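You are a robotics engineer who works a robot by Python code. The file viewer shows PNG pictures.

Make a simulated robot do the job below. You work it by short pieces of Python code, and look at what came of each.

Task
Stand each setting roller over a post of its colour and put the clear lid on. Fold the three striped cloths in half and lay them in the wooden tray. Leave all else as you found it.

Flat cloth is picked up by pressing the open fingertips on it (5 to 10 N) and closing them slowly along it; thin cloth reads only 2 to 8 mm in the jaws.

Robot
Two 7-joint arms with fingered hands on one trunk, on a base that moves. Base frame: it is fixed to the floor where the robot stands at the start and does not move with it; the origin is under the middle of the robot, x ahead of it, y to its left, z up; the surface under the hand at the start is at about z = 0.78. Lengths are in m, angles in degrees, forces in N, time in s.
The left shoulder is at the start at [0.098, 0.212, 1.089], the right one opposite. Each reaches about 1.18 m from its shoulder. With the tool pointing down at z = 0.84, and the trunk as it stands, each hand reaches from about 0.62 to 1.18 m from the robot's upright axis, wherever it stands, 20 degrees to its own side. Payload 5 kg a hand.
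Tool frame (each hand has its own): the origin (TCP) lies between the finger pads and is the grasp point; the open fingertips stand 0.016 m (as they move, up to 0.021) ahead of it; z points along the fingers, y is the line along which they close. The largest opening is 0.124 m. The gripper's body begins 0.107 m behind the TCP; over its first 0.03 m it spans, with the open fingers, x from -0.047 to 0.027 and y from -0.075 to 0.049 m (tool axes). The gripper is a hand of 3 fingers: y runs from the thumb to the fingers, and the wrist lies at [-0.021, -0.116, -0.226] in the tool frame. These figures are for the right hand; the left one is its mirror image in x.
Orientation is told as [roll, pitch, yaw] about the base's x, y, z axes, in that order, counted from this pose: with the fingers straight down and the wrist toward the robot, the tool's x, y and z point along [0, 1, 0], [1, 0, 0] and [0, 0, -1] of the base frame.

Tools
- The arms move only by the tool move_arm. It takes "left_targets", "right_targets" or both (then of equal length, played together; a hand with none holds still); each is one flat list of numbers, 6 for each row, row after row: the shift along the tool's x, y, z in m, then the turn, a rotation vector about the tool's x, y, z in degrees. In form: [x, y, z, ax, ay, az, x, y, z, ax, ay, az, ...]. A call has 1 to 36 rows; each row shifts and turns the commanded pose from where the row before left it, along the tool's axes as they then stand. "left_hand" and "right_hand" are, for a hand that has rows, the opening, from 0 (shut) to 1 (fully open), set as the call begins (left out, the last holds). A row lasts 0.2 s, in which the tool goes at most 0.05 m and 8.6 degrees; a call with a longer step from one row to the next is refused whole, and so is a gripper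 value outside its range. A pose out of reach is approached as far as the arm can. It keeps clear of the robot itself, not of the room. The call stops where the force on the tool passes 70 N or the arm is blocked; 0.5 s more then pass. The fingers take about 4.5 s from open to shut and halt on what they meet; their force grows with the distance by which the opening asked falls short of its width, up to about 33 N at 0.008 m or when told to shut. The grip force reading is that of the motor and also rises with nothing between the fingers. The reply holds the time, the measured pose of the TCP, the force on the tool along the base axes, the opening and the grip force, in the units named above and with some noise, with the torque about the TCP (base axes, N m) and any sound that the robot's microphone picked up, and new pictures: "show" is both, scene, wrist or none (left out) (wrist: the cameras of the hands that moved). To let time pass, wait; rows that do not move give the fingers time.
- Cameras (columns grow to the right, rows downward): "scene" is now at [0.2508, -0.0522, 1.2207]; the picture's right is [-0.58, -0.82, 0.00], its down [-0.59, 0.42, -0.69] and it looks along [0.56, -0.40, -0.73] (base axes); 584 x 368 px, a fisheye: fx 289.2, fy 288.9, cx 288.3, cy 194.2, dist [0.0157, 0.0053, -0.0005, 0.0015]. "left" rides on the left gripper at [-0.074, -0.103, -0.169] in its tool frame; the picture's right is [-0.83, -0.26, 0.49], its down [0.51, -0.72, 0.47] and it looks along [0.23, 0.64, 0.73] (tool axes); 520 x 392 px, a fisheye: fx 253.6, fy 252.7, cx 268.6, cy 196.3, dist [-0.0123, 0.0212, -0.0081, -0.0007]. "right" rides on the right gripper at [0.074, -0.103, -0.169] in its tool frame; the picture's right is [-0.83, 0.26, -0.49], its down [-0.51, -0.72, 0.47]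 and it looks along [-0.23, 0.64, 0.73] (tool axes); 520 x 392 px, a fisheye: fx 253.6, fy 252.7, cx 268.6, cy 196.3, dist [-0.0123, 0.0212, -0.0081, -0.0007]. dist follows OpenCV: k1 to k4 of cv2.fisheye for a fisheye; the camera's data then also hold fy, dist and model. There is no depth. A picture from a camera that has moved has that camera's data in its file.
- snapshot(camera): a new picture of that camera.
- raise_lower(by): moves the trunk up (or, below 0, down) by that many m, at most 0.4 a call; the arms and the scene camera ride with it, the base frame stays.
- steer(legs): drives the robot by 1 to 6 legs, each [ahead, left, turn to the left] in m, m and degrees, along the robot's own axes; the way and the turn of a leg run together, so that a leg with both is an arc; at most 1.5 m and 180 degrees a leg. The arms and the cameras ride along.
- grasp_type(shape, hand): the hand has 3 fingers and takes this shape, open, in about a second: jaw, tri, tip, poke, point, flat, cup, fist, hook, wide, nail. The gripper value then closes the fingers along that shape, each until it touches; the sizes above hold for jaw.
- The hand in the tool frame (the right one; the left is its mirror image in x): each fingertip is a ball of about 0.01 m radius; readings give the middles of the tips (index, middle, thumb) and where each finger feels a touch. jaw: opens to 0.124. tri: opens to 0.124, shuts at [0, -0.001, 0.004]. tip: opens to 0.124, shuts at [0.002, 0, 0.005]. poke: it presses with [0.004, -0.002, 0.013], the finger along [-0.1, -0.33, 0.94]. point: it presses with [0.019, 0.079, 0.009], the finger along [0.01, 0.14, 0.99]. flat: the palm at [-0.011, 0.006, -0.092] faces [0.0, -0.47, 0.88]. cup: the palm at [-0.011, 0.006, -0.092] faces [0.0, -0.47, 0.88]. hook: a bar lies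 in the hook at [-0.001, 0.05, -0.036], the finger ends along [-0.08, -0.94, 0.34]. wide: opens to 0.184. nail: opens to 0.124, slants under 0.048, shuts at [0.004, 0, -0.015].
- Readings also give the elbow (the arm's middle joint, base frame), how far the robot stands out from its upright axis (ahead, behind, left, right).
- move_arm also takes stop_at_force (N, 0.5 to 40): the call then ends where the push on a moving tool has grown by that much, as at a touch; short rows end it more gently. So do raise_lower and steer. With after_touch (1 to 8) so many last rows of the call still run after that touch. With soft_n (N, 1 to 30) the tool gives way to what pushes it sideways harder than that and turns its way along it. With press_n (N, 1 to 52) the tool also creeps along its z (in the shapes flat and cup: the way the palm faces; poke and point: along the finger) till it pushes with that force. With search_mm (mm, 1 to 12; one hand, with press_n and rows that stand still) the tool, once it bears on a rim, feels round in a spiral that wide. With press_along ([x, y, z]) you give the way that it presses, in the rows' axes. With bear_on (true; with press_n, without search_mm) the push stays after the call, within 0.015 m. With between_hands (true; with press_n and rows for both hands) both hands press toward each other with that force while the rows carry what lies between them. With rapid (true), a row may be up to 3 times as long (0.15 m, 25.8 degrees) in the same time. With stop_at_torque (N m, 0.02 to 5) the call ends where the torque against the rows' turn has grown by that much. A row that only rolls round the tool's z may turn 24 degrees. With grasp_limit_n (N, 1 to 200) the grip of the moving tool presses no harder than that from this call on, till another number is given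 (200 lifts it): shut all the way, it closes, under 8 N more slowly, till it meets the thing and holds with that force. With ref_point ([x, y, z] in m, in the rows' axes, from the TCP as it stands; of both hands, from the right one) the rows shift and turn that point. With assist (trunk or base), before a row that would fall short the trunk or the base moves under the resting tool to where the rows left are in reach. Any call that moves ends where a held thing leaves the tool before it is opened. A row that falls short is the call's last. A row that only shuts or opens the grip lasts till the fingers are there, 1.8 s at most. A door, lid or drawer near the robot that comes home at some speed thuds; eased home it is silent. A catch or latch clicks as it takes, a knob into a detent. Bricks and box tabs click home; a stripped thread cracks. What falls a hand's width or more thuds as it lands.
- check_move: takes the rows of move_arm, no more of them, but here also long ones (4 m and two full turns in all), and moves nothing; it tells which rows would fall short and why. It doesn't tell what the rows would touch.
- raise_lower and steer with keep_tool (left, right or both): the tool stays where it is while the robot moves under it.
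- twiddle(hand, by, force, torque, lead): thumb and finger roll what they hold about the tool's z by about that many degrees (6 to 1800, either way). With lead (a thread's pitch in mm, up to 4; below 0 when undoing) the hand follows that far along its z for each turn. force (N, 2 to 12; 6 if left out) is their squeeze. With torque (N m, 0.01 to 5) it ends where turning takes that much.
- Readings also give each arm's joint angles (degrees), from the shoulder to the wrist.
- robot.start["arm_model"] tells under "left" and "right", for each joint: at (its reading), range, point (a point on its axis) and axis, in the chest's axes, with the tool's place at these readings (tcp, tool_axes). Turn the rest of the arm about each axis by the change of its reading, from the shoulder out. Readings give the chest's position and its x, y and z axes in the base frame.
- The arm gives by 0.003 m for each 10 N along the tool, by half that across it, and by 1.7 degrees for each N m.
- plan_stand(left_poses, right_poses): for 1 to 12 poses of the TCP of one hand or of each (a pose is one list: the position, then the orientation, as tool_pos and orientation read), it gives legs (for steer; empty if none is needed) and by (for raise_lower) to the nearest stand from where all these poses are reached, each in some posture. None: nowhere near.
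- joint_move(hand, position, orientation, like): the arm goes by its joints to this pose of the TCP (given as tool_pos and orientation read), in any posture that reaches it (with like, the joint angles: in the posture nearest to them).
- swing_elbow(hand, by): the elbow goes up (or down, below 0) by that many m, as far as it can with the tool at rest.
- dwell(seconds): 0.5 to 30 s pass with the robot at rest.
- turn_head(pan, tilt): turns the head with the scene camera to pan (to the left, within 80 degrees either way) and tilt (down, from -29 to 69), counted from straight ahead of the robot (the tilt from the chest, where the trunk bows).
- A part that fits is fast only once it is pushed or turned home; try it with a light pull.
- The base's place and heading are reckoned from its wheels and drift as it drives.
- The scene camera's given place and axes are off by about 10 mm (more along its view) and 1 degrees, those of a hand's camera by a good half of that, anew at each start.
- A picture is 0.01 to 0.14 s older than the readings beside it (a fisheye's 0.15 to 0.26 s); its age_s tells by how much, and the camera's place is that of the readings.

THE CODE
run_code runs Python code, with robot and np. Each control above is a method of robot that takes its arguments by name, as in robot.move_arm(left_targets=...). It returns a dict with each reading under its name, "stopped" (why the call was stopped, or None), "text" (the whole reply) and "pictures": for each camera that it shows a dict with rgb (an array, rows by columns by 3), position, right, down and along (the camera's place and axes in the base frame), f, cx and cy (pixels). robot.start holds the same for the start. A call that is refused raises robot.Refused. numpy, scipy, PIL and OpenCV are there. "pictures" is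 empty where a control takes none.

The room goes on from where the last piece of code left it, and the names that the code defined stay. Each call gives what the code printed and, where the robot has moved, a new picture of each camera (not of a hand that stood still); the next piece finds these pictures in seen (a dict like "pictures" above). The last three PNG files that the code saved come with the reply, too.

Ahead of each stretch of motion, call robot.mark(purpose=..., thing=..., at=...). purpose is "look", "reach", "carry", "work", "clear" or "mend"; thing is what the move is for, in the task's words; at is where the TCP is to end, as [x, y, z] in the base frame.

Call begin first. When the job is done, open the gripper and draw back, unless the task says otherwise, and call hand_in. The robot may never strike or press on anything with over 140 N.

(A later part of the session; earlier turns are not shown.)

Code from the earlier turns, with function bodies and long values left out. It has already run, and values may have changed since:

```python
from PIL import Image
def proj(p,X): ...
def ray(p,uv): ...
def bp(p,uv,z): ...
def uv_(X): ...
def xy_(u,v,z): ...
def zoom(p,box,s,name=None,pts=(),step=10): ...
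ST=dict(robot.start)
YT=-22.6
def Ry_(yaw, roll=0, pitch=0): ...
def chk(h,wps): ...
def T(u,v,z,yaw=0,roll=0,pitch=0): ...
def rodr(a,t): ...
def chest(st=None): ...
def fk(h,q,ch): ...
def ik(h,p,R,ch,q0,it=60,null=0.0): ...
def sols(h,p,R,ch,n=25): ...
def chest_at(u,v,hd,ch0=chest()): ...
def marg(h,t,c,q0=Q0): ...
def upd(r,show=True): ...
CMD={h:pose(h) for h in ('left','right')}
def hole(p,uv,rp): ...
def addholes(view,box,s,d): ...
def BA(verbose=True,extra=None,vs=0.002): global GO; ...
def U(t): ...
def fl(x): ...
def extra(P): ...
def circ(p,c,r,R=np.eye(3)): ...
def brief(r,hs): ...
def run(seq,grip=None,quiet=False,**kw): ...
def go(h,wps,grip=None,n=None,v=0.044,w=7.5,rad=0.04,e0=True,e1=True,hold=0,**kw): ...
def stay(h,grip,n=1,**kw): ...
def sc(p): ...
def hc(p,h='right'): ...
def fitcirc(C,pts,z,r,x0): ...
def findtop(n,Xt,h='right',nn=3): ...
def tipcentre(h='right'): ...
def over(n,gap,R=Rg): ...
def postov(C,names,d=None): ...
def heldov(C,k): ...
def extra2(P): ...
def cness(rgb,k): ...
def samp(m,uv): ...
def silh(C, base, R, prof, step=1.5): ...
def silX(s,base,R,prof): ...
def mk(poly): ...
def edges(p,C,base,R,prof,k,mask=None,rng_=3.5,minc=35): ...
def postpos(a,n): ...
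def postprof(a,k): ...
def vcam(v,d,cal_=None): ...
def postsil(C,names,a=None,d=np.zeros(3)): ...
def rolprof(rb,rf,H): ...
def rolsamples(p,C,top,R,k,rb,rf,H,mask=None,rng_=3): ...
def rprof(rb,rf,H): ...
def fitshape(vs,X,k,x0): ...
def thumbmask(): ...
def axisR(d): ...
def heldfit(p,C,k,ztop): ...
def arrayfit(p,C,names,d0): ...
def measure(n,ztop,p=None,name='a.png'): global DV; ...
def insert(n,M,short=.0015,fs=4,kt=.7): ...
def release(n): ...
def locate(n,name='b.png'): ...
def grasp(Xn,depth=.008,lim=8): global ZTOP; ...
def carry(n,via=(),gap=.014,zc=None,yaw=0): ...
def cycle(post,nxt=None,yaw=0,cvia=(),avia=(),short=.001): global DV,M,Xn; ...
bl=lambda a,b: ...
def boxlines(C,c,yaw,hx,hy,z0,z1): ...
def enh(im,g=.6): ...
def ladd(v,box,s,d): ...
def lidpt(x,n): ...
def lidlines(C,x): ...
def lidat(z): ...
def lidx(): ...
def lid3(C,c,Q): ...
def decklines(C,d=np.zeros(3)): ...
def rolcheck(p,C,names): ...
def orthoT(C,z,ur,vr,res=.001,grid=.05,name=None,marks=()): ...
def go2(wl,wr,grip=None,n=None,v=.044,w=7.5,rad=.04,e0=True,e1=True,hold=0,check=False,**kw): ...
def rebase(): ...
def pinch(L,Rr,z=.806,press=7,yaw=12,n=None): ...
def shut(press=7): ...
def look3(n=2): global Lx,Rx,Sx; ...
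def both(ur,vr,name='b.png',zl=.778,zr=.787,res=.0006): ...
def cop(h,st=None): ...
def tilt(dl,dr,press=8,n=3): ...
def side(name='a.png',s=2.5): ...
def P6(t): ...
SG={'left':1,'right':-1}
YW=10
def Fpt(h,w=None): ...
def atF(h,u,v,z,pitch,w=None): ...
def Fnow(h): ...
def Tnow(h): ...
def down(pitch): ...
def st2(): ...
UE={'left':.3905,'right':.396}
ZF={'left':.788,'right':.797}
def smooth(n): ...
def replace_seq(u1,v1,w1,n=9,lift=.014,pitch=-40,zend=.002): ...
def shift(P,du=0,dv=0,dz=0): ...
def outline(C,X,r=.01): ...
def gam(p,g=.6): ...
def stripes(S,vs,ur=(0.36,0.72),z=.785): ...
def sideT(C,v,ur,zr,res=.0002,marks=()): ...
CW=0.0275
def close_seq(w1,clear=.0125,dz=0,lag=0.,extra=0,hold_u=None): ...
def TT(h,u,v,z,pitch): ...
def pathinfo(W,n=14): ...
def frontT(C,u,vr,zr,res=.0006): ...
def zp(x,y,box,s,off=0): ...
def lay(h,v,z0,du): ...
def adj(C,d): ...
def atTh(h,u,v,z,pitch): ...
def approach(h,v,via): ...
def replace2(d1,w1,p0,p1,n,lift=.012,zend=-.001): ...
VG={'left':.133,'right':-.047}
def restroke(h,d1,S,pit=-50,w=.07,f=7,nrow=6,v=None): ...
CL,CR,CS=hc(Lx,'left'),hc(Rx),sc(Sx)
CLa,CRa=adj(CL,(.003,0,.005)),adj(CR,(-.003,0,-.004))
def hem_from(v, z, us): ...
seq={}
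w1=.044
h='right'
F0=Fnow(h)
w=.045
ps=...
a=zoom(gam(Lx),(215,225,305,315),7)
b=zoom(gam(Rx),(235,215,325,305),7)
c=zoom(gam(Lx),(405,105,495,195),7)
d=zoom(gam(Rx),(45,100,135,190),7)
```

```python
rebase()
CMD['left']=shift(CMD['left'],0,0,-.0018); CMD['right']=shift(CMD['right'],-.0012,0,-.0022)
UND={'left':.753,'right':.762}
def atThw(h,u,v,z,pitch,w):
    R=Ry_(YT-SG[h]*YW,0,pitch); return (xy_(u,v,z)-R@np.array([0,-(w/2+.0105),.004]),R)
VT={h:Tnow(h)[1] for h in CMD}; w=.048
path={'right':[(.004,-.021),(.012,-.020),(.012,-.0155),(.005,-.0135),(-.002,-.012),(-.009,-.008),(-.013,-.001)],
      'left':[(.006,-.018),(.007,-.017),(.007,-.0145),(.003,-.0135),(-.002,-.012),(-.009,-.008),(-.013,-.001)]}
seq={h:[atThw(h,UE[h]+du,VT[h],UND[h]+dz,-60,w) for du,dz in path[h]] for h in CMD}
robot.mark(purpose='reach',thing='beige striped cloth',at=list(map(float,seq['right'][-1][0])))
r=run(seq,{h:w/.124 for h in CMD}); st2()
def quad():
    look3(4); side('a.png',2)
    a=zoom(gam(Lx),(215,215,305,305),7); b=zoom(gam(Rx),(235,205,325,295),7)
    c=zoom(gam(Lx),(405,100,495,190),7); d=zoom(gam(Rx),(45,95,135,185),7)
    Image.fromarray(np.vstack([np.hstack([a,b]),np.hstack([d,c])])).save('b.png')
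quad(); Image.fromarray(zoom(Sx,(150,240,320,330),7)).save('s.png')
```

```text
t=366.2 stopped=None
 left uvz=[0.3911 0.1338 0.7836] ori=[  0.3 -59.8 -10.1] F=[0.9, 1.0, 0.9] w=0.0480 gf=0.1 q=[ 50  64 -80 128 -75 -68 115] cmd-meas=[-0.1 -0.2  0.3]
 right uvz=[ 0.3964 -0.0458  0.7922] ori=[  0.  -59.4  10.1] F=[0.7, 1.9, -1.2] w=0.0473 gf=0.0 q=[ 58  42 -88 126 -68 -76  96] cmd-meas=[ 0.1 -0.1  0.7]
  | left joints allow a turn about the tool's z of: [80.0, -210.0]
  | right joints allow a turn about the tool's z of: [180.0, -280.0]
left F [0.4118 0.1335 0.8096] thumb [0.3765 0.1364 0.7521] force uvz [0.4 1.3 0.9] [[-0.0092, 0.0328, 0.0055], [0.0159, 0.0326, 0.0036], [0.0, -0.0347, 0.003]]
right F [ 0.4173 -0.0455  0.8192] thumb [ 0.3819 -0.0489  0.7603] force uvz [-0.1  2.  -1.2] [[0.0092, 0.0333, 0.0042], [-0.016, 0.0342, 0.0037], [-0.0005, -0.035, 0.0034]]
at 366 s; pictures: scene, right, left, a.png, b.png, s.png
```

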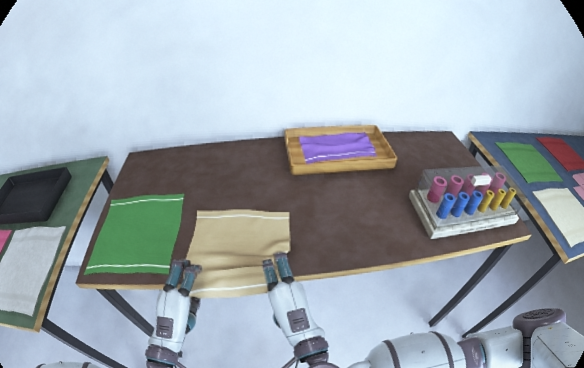

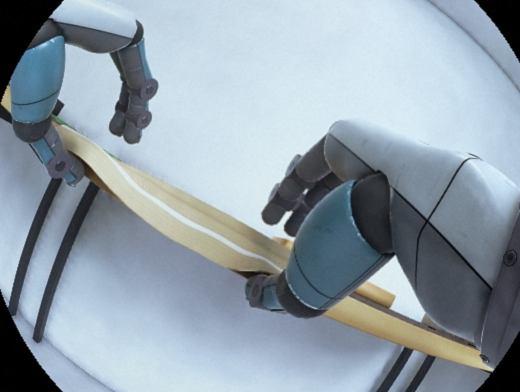

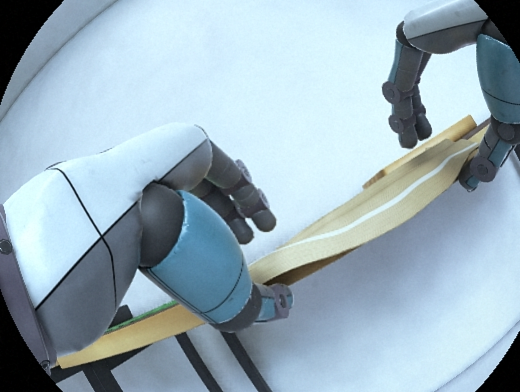

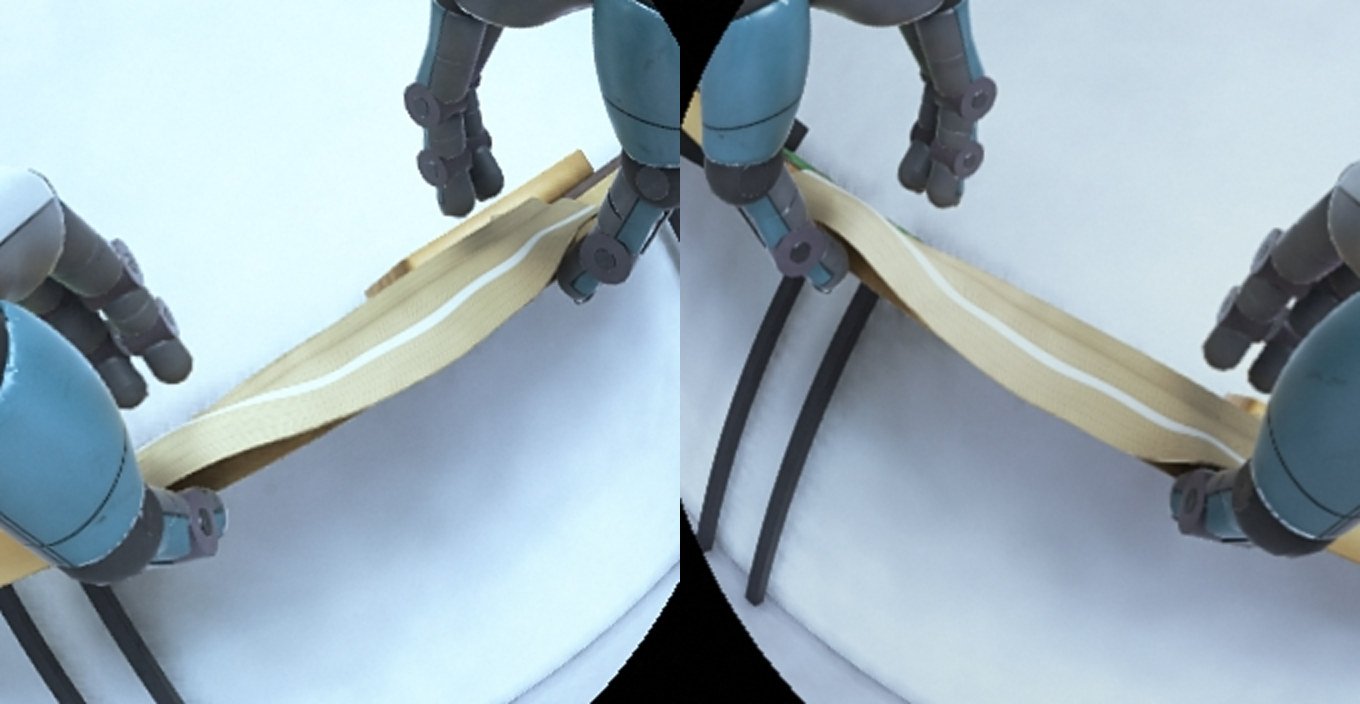

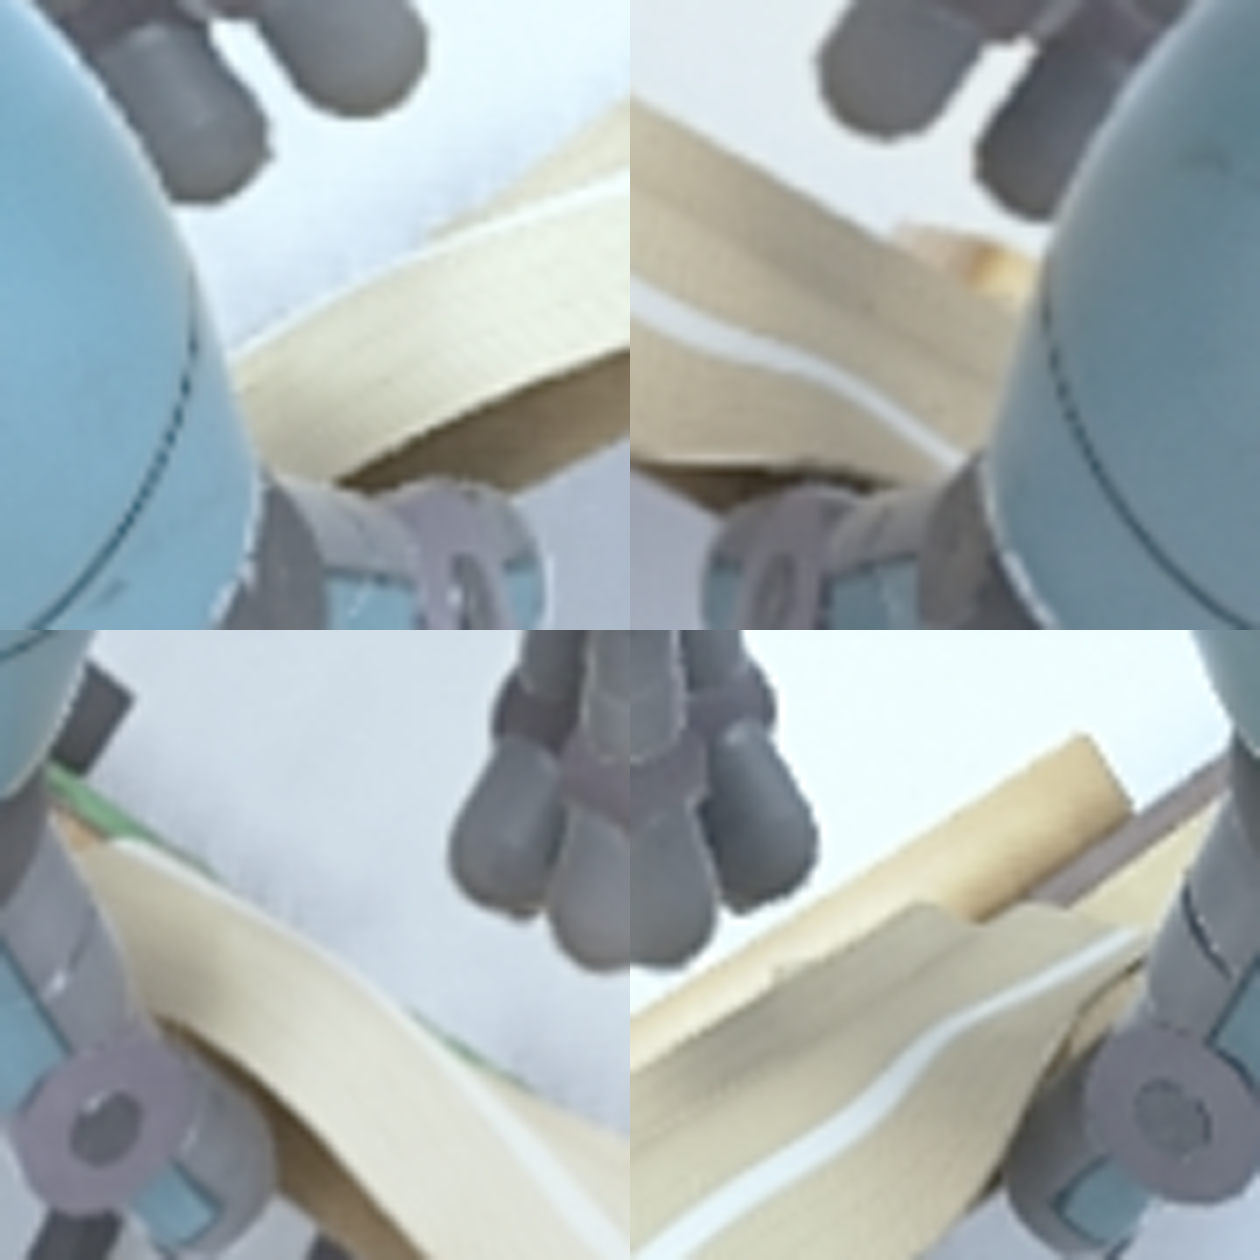

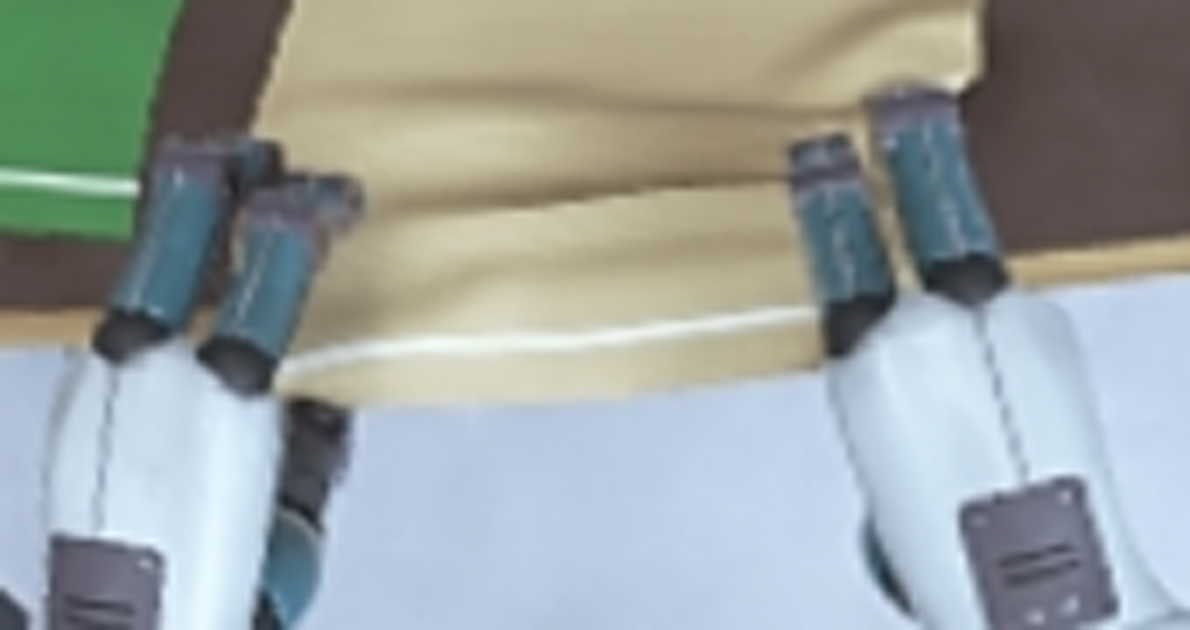

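```python
rebase(); seq={}
for h in CMD:
    T0=Tnow(h); w0=ST[h+'_grip_width']; ps=[]
    for i in range(10):
        w=max(0,w0-CW*.2*(i+1)); f=1-w/w0
        ps.append(atThw(h,T0[0]+f*(UE[h]-.0135-T0[0]),T0[1],T0[2]+f*(UND[h]+.024-T0[2]),-60,w))
    seq[h]=ps
r=run(seq,{h:0 for h in CMD},grasp_limit_n=10); st2()
quad()
```

```text
t=368.7 stopped=None
 left uvz=[0.3784 0.1359 0.7879] ori=[ -0.7 -59.9  -9.3] F=[1.0, 1.0, 1.1] w=0.0000 gf=9.3 q=[ 50  65 -81 130 -76 -69 115] cmd-meas=[0.4 0.1 0.2]
 right uvz=[ 0.3846 -0.0488  0.7978] ori=[ -0.3 -60.   10.3] F=[0.9, 1.2, -0.1] w=0.0000 gf=10.1 q=[ 58  42 -89 128 -69 -77  95] cmd-meas=[-0.2  0.4 -0.7]
  | left joints allow a turn about the tool's z of: [80.0, -200.0]
  | right joints allow a turn about the tool's z of: [180.0, -280.0]
left F [0.3858 0.1373 0.7895] thumb [0.377  0.1359 0.7752] force uvz [0.5 1.3 1.1] [[-0.0088, 0.0062, 0.0055], [0.0141, 0.0036, 0.0049], [-0.0001, -0.0117, 0.0051]]
right F [ 0.3924 -0.0505  0.7986] thumb [ 0.3837 -0.0493  0.7857] force uvz [ 0.4  1.5 -0.1] [[0.0086, 0.0058, 0.0058], [-0.0145, 0.0029, 0.0062], [-0.0003, -0.011, 0.0052]]
at 369 s; pictures: scene, right, left, a.png, b.png
```

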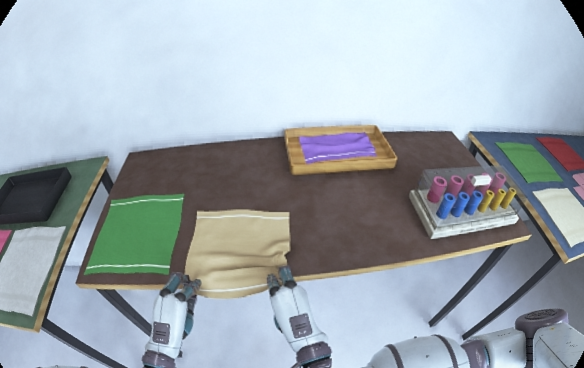

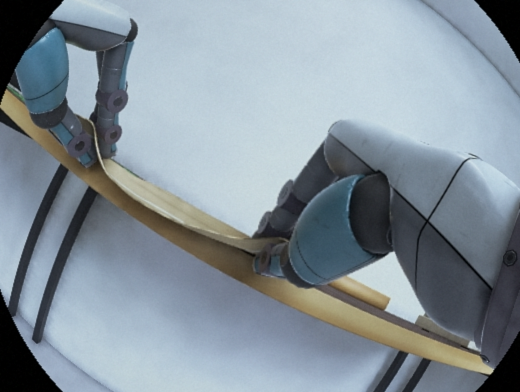

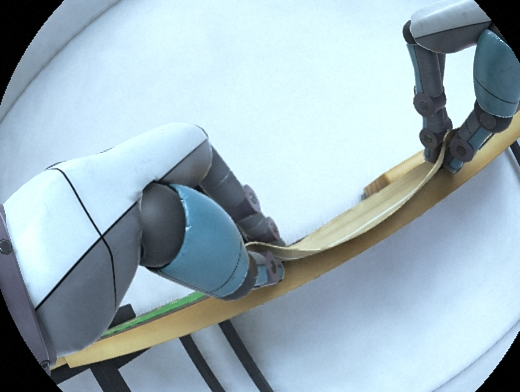

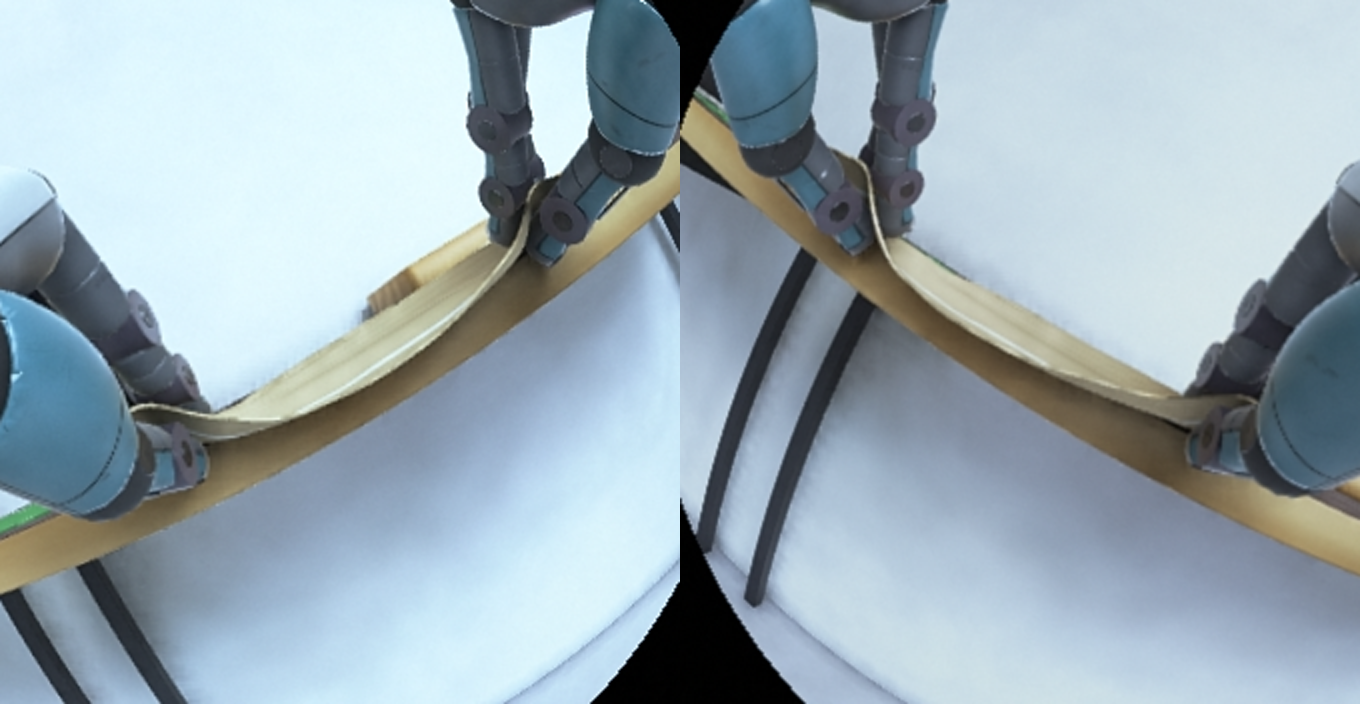

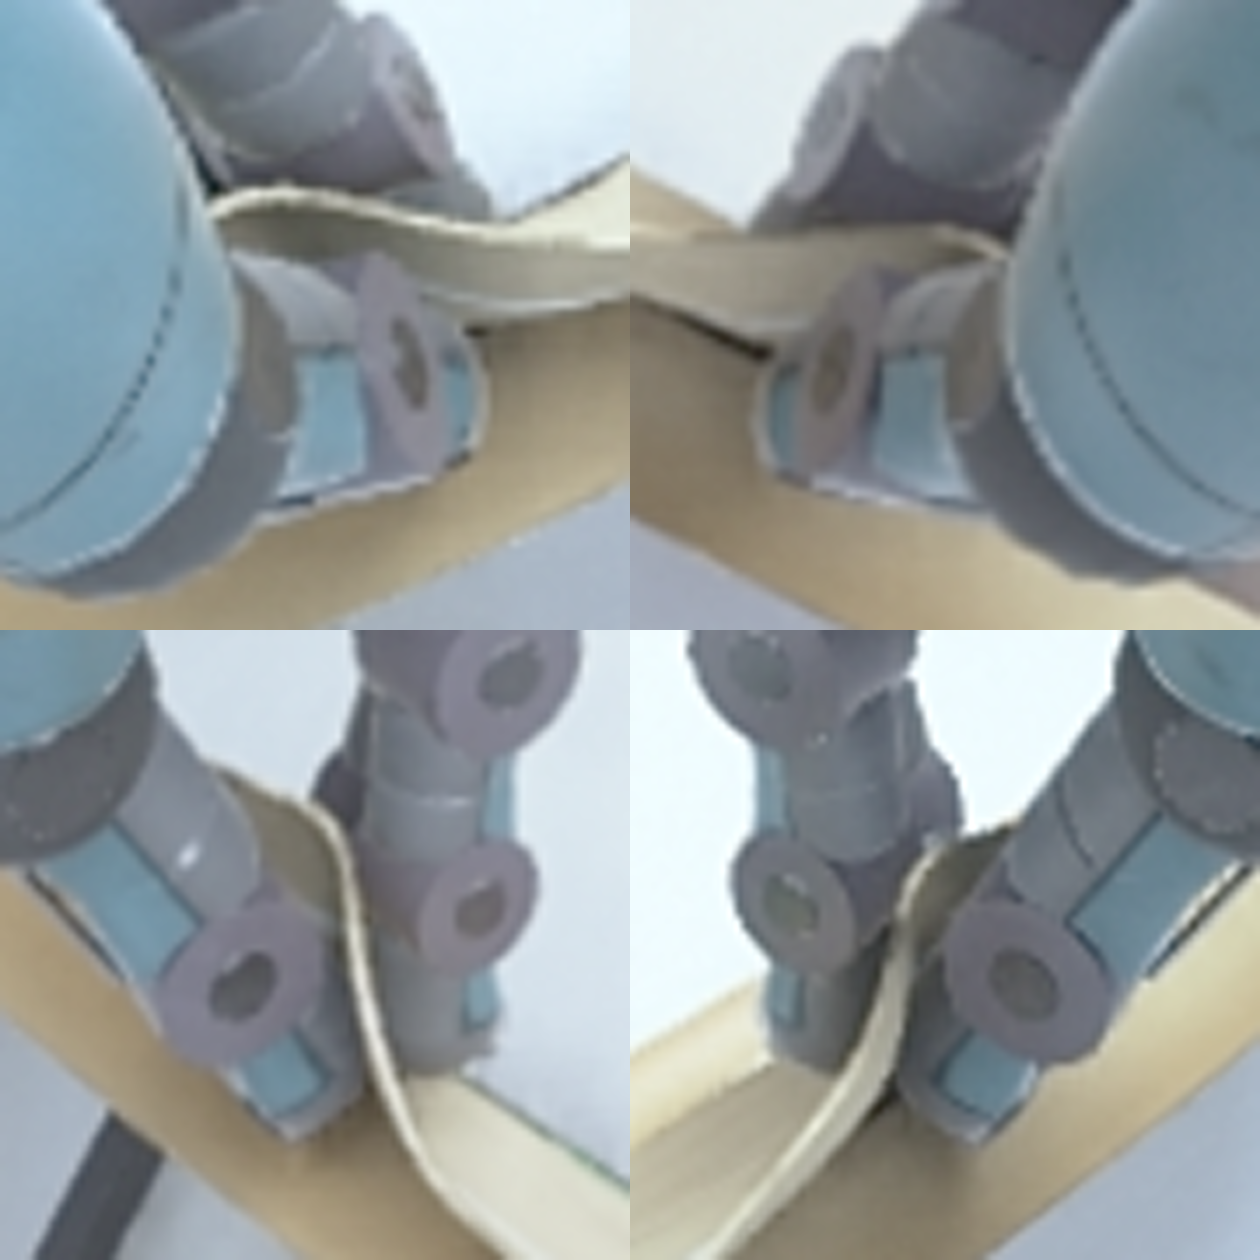

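```python
rebase()
VL,VR=-.200,-.383
wl=[TT('left',.379,.1355,.815,-59),TT('left',.44,.135,.89,-52),TT('left',.53,.125,1.01,-43),TT('left',.63,.03,1.085,-36),TT('left',.70,-.14,1.09,-35),TT('left',.755,VL,1.088,-35)]
wr=[TT('right',.385,-.0485,.824,-59),TT('right',.446,-.048,.899,-52),TT('right',.536,-.058,1.019,-43),TT('right',.636,-.153,1.094,-36),TT('right',.706,-.323,1.099,-35),TT('right',.761,VR,1.098,-35)]
ok=go2(wl,wr,v=.03,rad=.05,check=True)
if ok:
    robot.mark(purpose='carry',thing='beige striped cloth',at=list(map(float,wr[-1][0])))
    r=go2(wl,wr,v=.03,rad=.05); st2()
    look3(2); look3(2); look3(3); CL,CR,CS=hc(Lx,'left'),hc(Rx),sc(Sx); CLa,CRa=adj(CL,(.003,0,.005)),adj(CR,(-.003,0,-.004))
    Image.fromarray(np.hstack([frontT(C,.76,(-.46,-.12),(.79,1.13),.0007) for C in (CLa,CS,CRa)])).save('a.png')
    Image.fromarray(np.hstack([zoom(Lx,(320,250,520,392),3),zoom(Rx,(30,250,230,392),3)])).save('b.png')
    Image.fromarray(zoom(Sx,(290,110,410,180),8)).save('s.png')
```

```text
every row is in reach
left fingertips at the last pose, as now bent (base frame): [[0.62, -0.487, 1.088], [0.631, -0.465, 1.088], [0.613, -0.471, 1.08]]
right fingertips at the last pose, as now bent (base frame): [[0.565, -0.639, 1.095], [0.558, -0.662, 1.093], [0.55, -0.645, 1.086]]
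t=374.6 stopped=None
 left uvz=[ 0.7522 -0.2011  1.0891] ori=[  0.2 -35.3 -10.3] F=[0.6, 0.8, 0.8] w=0.0000 gf=9.7 q=[106  15 -71  92  12 -70  66] cmd-meas=[ 3.  -0.1 -1.1]
 right uvz=[ 0.7616 -0.3822  1.0965] ori=[  0.4 -34.9   9.8] F=[0.4, 0.8, -0.9] w=0.0000 gf=9.4 q=[ 98  61 -59  99  43 -39  40] cmd-meas=[-0.8 -0.5  1.5]
  | left joints allow a turn about the tool's z of: [220.0, -80.0]
  | right joints allow a turn about the tool's z of: [150.0, -20.0]
left F [ 0.7597 -0.1985  1.088 ] thumb [ 0.7467 -0.1989  1.0796] force uvz [0.2 1.  0.8] [[-0.0088, 0.0062, 0.0055], [0.0164, 0.0038, 0.0044], [0.0011, -0.0102, 0.0044]]
right F [ 0.769  -0.3839  1.0941] thumb [ 0.7556 -0.3835  1.0859] force uvz [ 0.1  0.9 -0.9] [[0.0086, 0.0058, 0.0058], [-0.0145, 0.0029, 0.0062], [-0.0003, -0.011, 0.0052]]
at 377 s; pictures: scene, right, left, a.png, b.png, s.png
```

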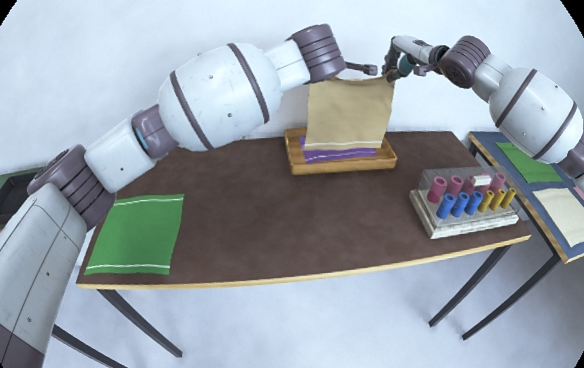

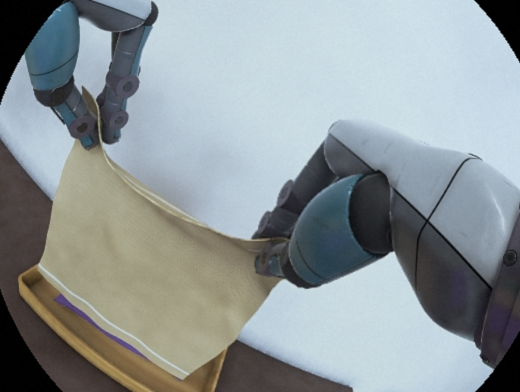

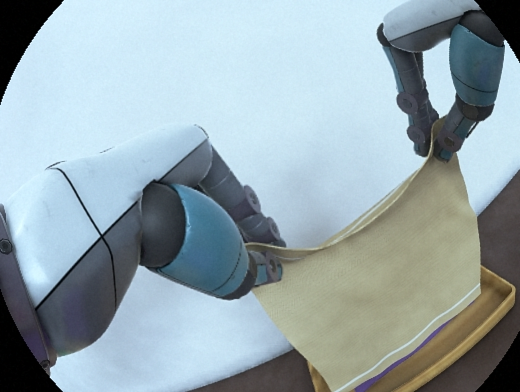

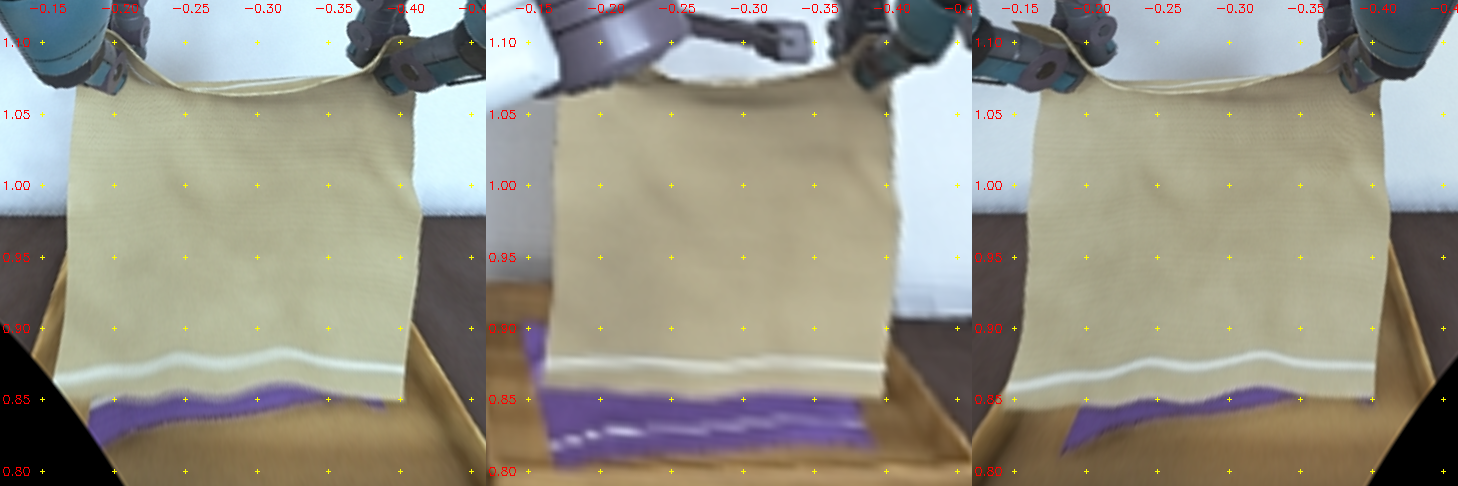

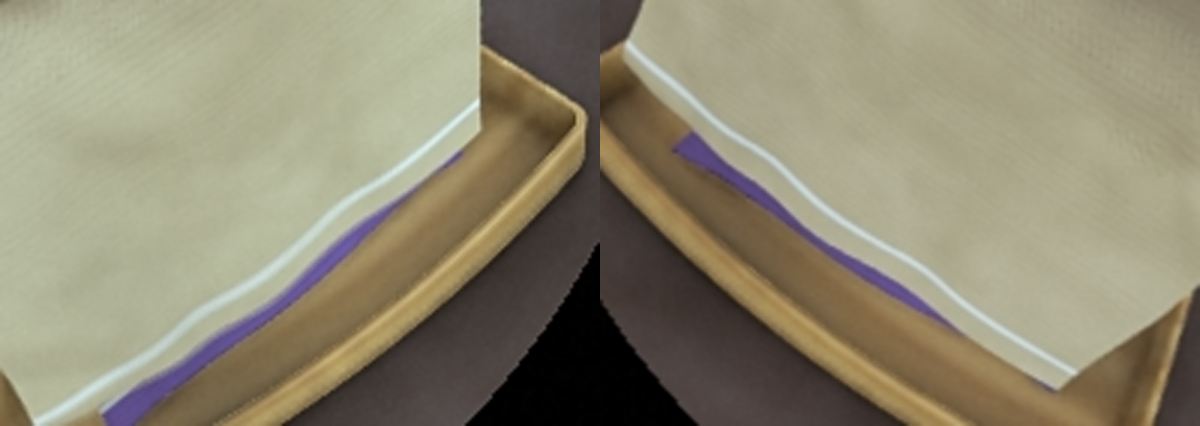

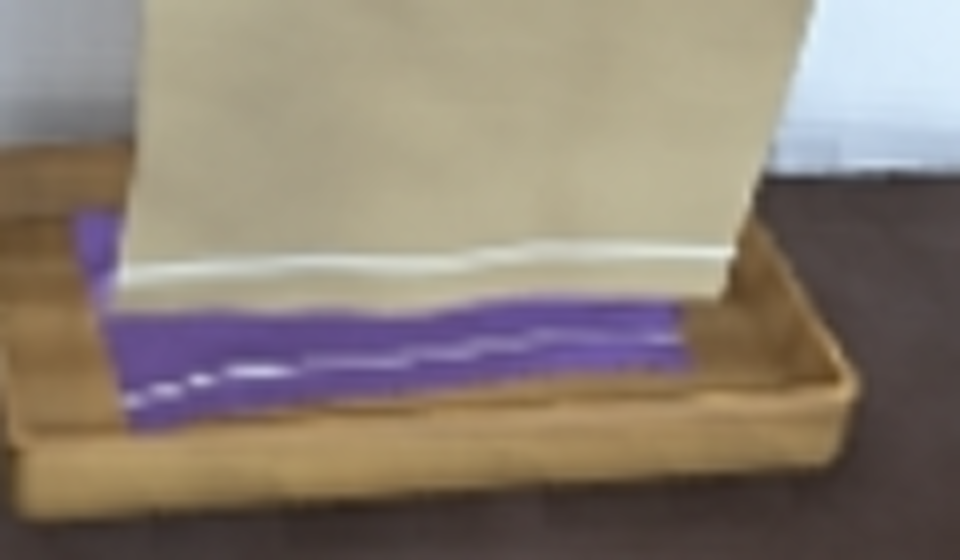

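```python
rebase()
OFF={'left':np.array([-.003,0,-.005]),'right':np.array([.003,0,.004])}
def TR(h,u,v,z,pit):
    o=OFF[h]; return TT(h,u+o[0],v,z+o[2],pit)
VV={'left':-.210,'right':-.392}
def lay(h,uh,z0,zt,ut): return [TR(h,uh-.003,VV[h],z0+.014,-35),TR(h,uh+.002,VV[h],z0-.001,-35),TR(h,uh+.024,VV[h],z0-.019,-35),TR(h,ut,VV[h],zt,-34)]
wl=lay('left',.761,1.032,.904,.903); wr=lay('right',.759,1.030,.902,.902)
robot.mark(purpose='work',thing='beige striped cloth',at=list(map(float,wr[-1][0])))
r=go2(wl,wr,v=.018,rad=.012); st2()
def traypics(zl=.79):
    global CL,CR,CS
    look3(3); CL,CR,CS=hc(Lx,'left'),hc(Rx),sc(Sx)
    Image.fromarray(np.hstack([zoom(Lx,(160,60,520,392),2),zoom(Rx,(0,60,360,392),2)])).save('a.png'); Image.fromarray(zoom(Sx,(270,100,420,190),7)).save('s.png')
    Image.fromarray(np.hstack([orthoT(CL,zl,(.70,.96),(-.48,-.10),res=.0006),orthoT(CR,zl+.009,(.70,.96),(-.48,-.10),res=.0006)])).save('b.png')
traypics(.792)
```

```text
t=380.5 stopped=None
 left uvz=[ 0.9001 -0.2106  0.8983] ori=[ -0.4 -34.2 -10.1] F=[0.2, 0.1, 0.5] w=0.0000 gf=9.9 q=[100   4 -76  55   3 -42  71] cmd-meas=[0.1 0.6 0.7]
 right uvz=[ 0.905  -0.3933  0.9067] ori=[ -0.4 -34.1  10.3] F=[0.2, 0.9, -1.1] w=0.0000 gf=10.3 q=[ 96  44 -70  65  44 -17  31] cmd-meas=[ 0.5  1.2 -0.7]
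  | left joints allow a turn about the tool's z of: [40.0, -70.0]
  | right joints allow a turn about the tool's z of: [140.0, 0.0]
left F [ 0.9076 -0.2081  0.897 ] thumb [ 0.8945 -0.2085  0.8889] force uvz [0.1 0.2 0.5] [[-0.0088, 0.0062, 0.0055], [0.0164, 0.0038, 0.0044], [0.0011, -0.0102, 0.0044]]
right F [ 0.9124 -0.395   0.9042] thumb [ 0.899  -0.3947  0.8962] force uvz [-0.2  0.9 -1.1] [[0.0086, 0.0058, 0.0058], [-0.0145, 0.0029, 0.0062], [-0.0003, -0.011, 0.0052]]
at 381 s; pictures: scene, right, left, a.png, s.png, b.png
```

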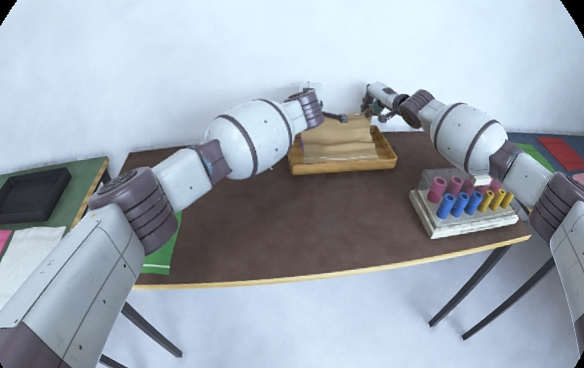

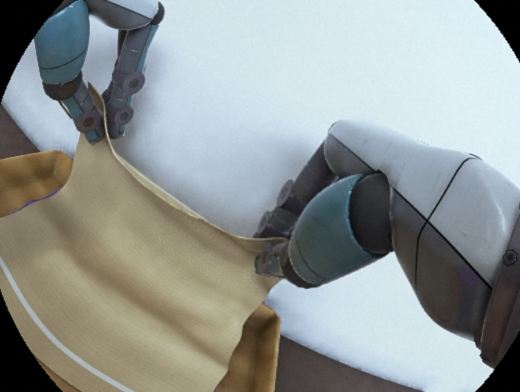

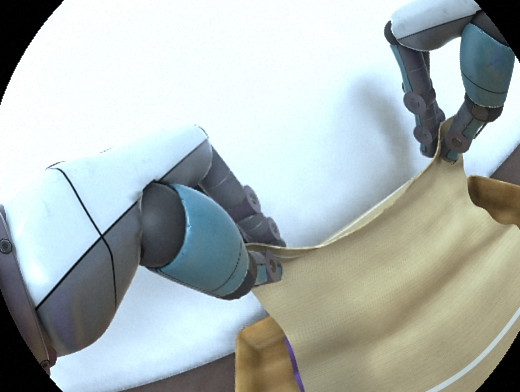

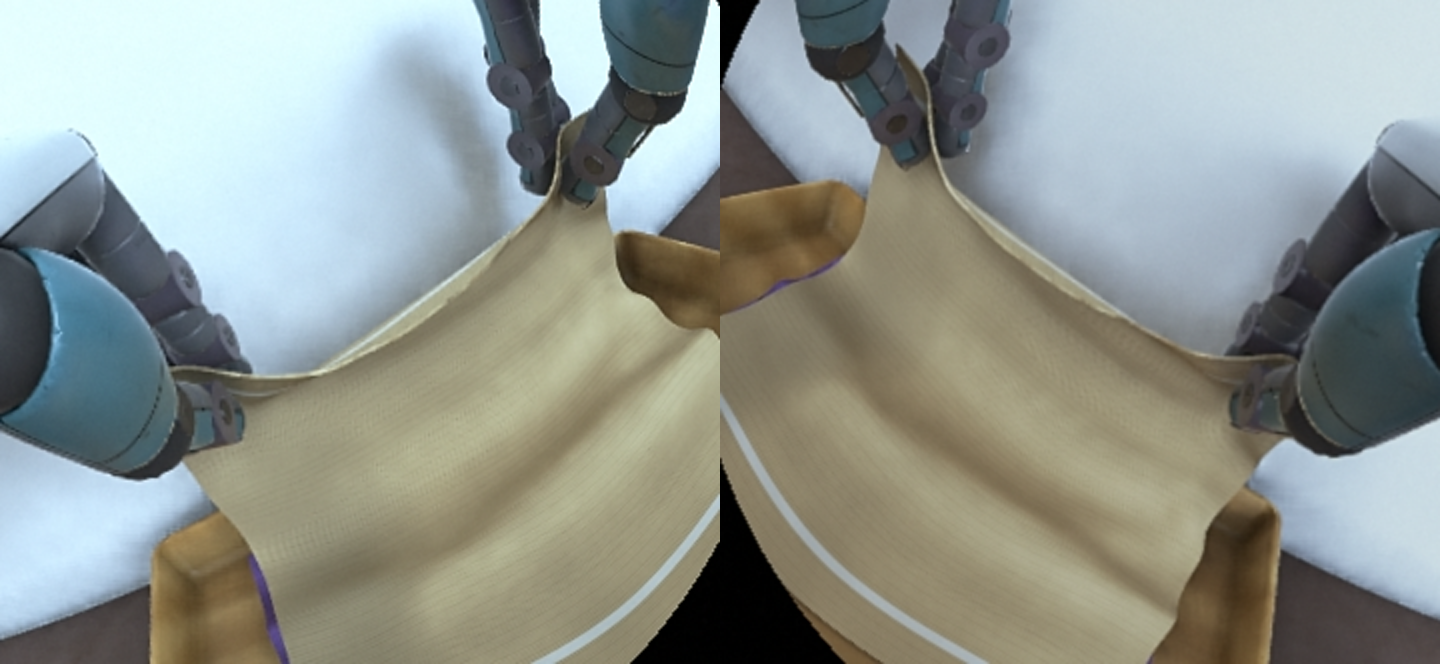

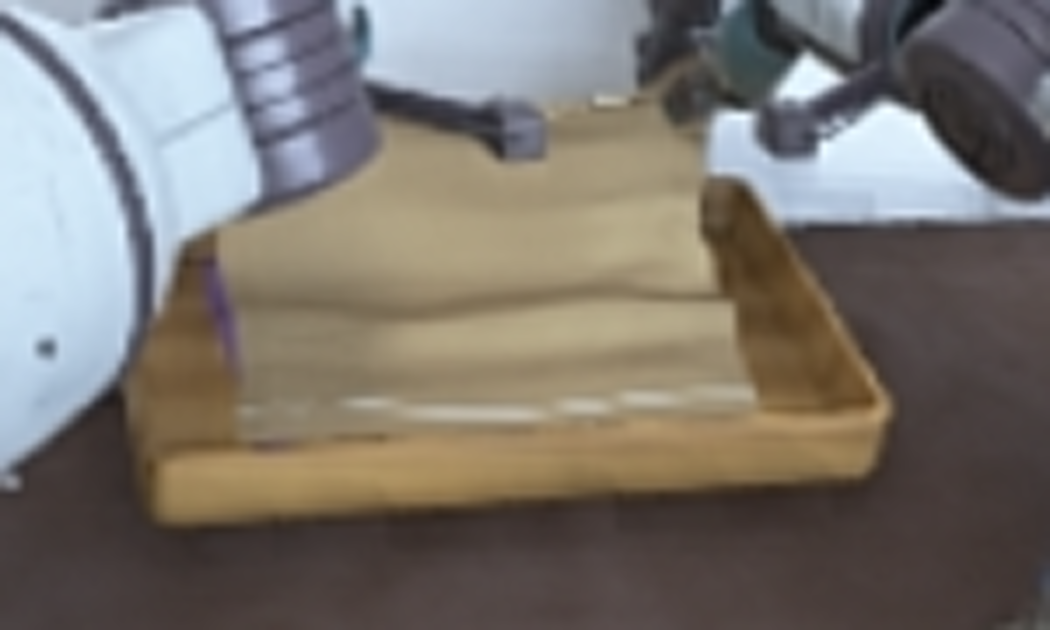

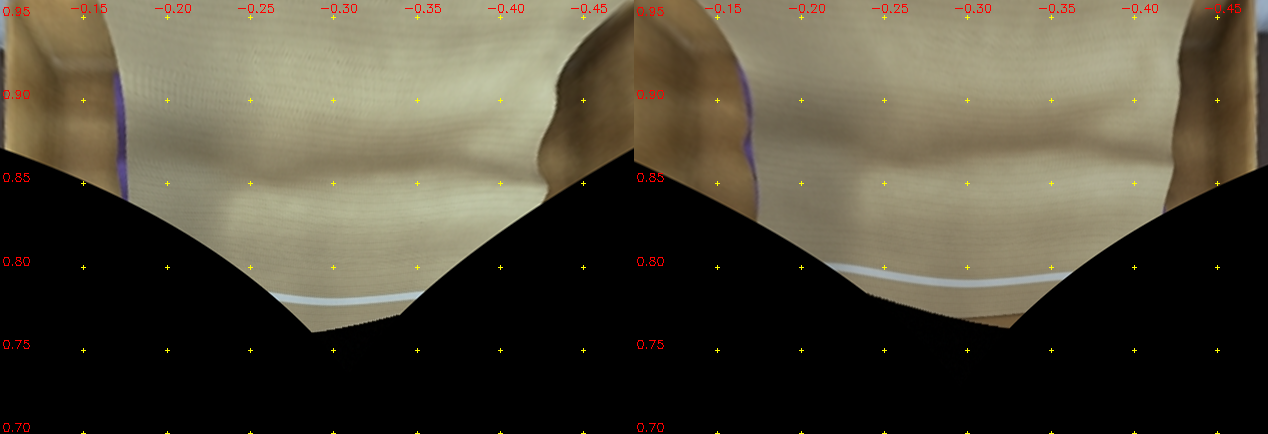

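```python
rebase()
wl=[TR('left',.868,-.210,.884,-28),TR('left',.836,-.210,.858,-21),TR('left',.806,-.210,.832,-14)]
wr=[TR('right',.868,-.392,.883,-28),TR('right',.835,-.392,.857,-21),TR('right',.803,-.392,.831,-14)]
robot.mark(purpose='work',thing='beige striped cloth',at=list(map(float,wr[-1][0])))
r=go2(wl,wr,v=.018,rad=.03); st2(); traypics(.795)
```

```text
t=382.9 stopped=None
 left uvz=[ 0.8026 -0.2105  0.8276] ori=[  0.2 -13.8  -9.9] F=[0.3, -0.2, 0.5] w=0.0000 gf=9.9 q=[ 98   6 -76  65  24 -58  58] cmd-meas=[ 0.5  0.3 -0.6]
 right uvz=[ 0.8062 -0.3923  0.8344] ori=[  0.2 -14.2   9.8] F=[0.1, 0.2, -0.5] w=0.0000 gf=10.1 q=[ 98  50 -77  76  56 -35  28] cmd-meas=[-0.   0.4  0.6]
  | left joints allow a turn about the tool's z of: [90.0, -80.0]
  | right joints allow a turn about the tool's z of: [150.0, -10.0]
left F [ 0.8092 -0.2078  0.824 ] thumb [ 0.7941 -0.2079  0.8209] force uvz [ 0.4 -0.1  0.5] [[-0.0088, 0.0062, 0.0055], [0.0164, 0.0038, 0.0044], [0.0011, -0.0102, 0.0044]]
right F [ 0.8123 -0.3942  0.8296] thumb [ 0.7966 -0.3949  0.8274] force uvz [ 0.   0.2 -0.5] [[0.0086, 0.0058, 0.0058], [-0.0145, 0.0029, 0.0062], [-0.0009, -0.0113, 0.0044]]
at 383 s; pictures: scene, right, left, a.png, s.png, b.png
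```

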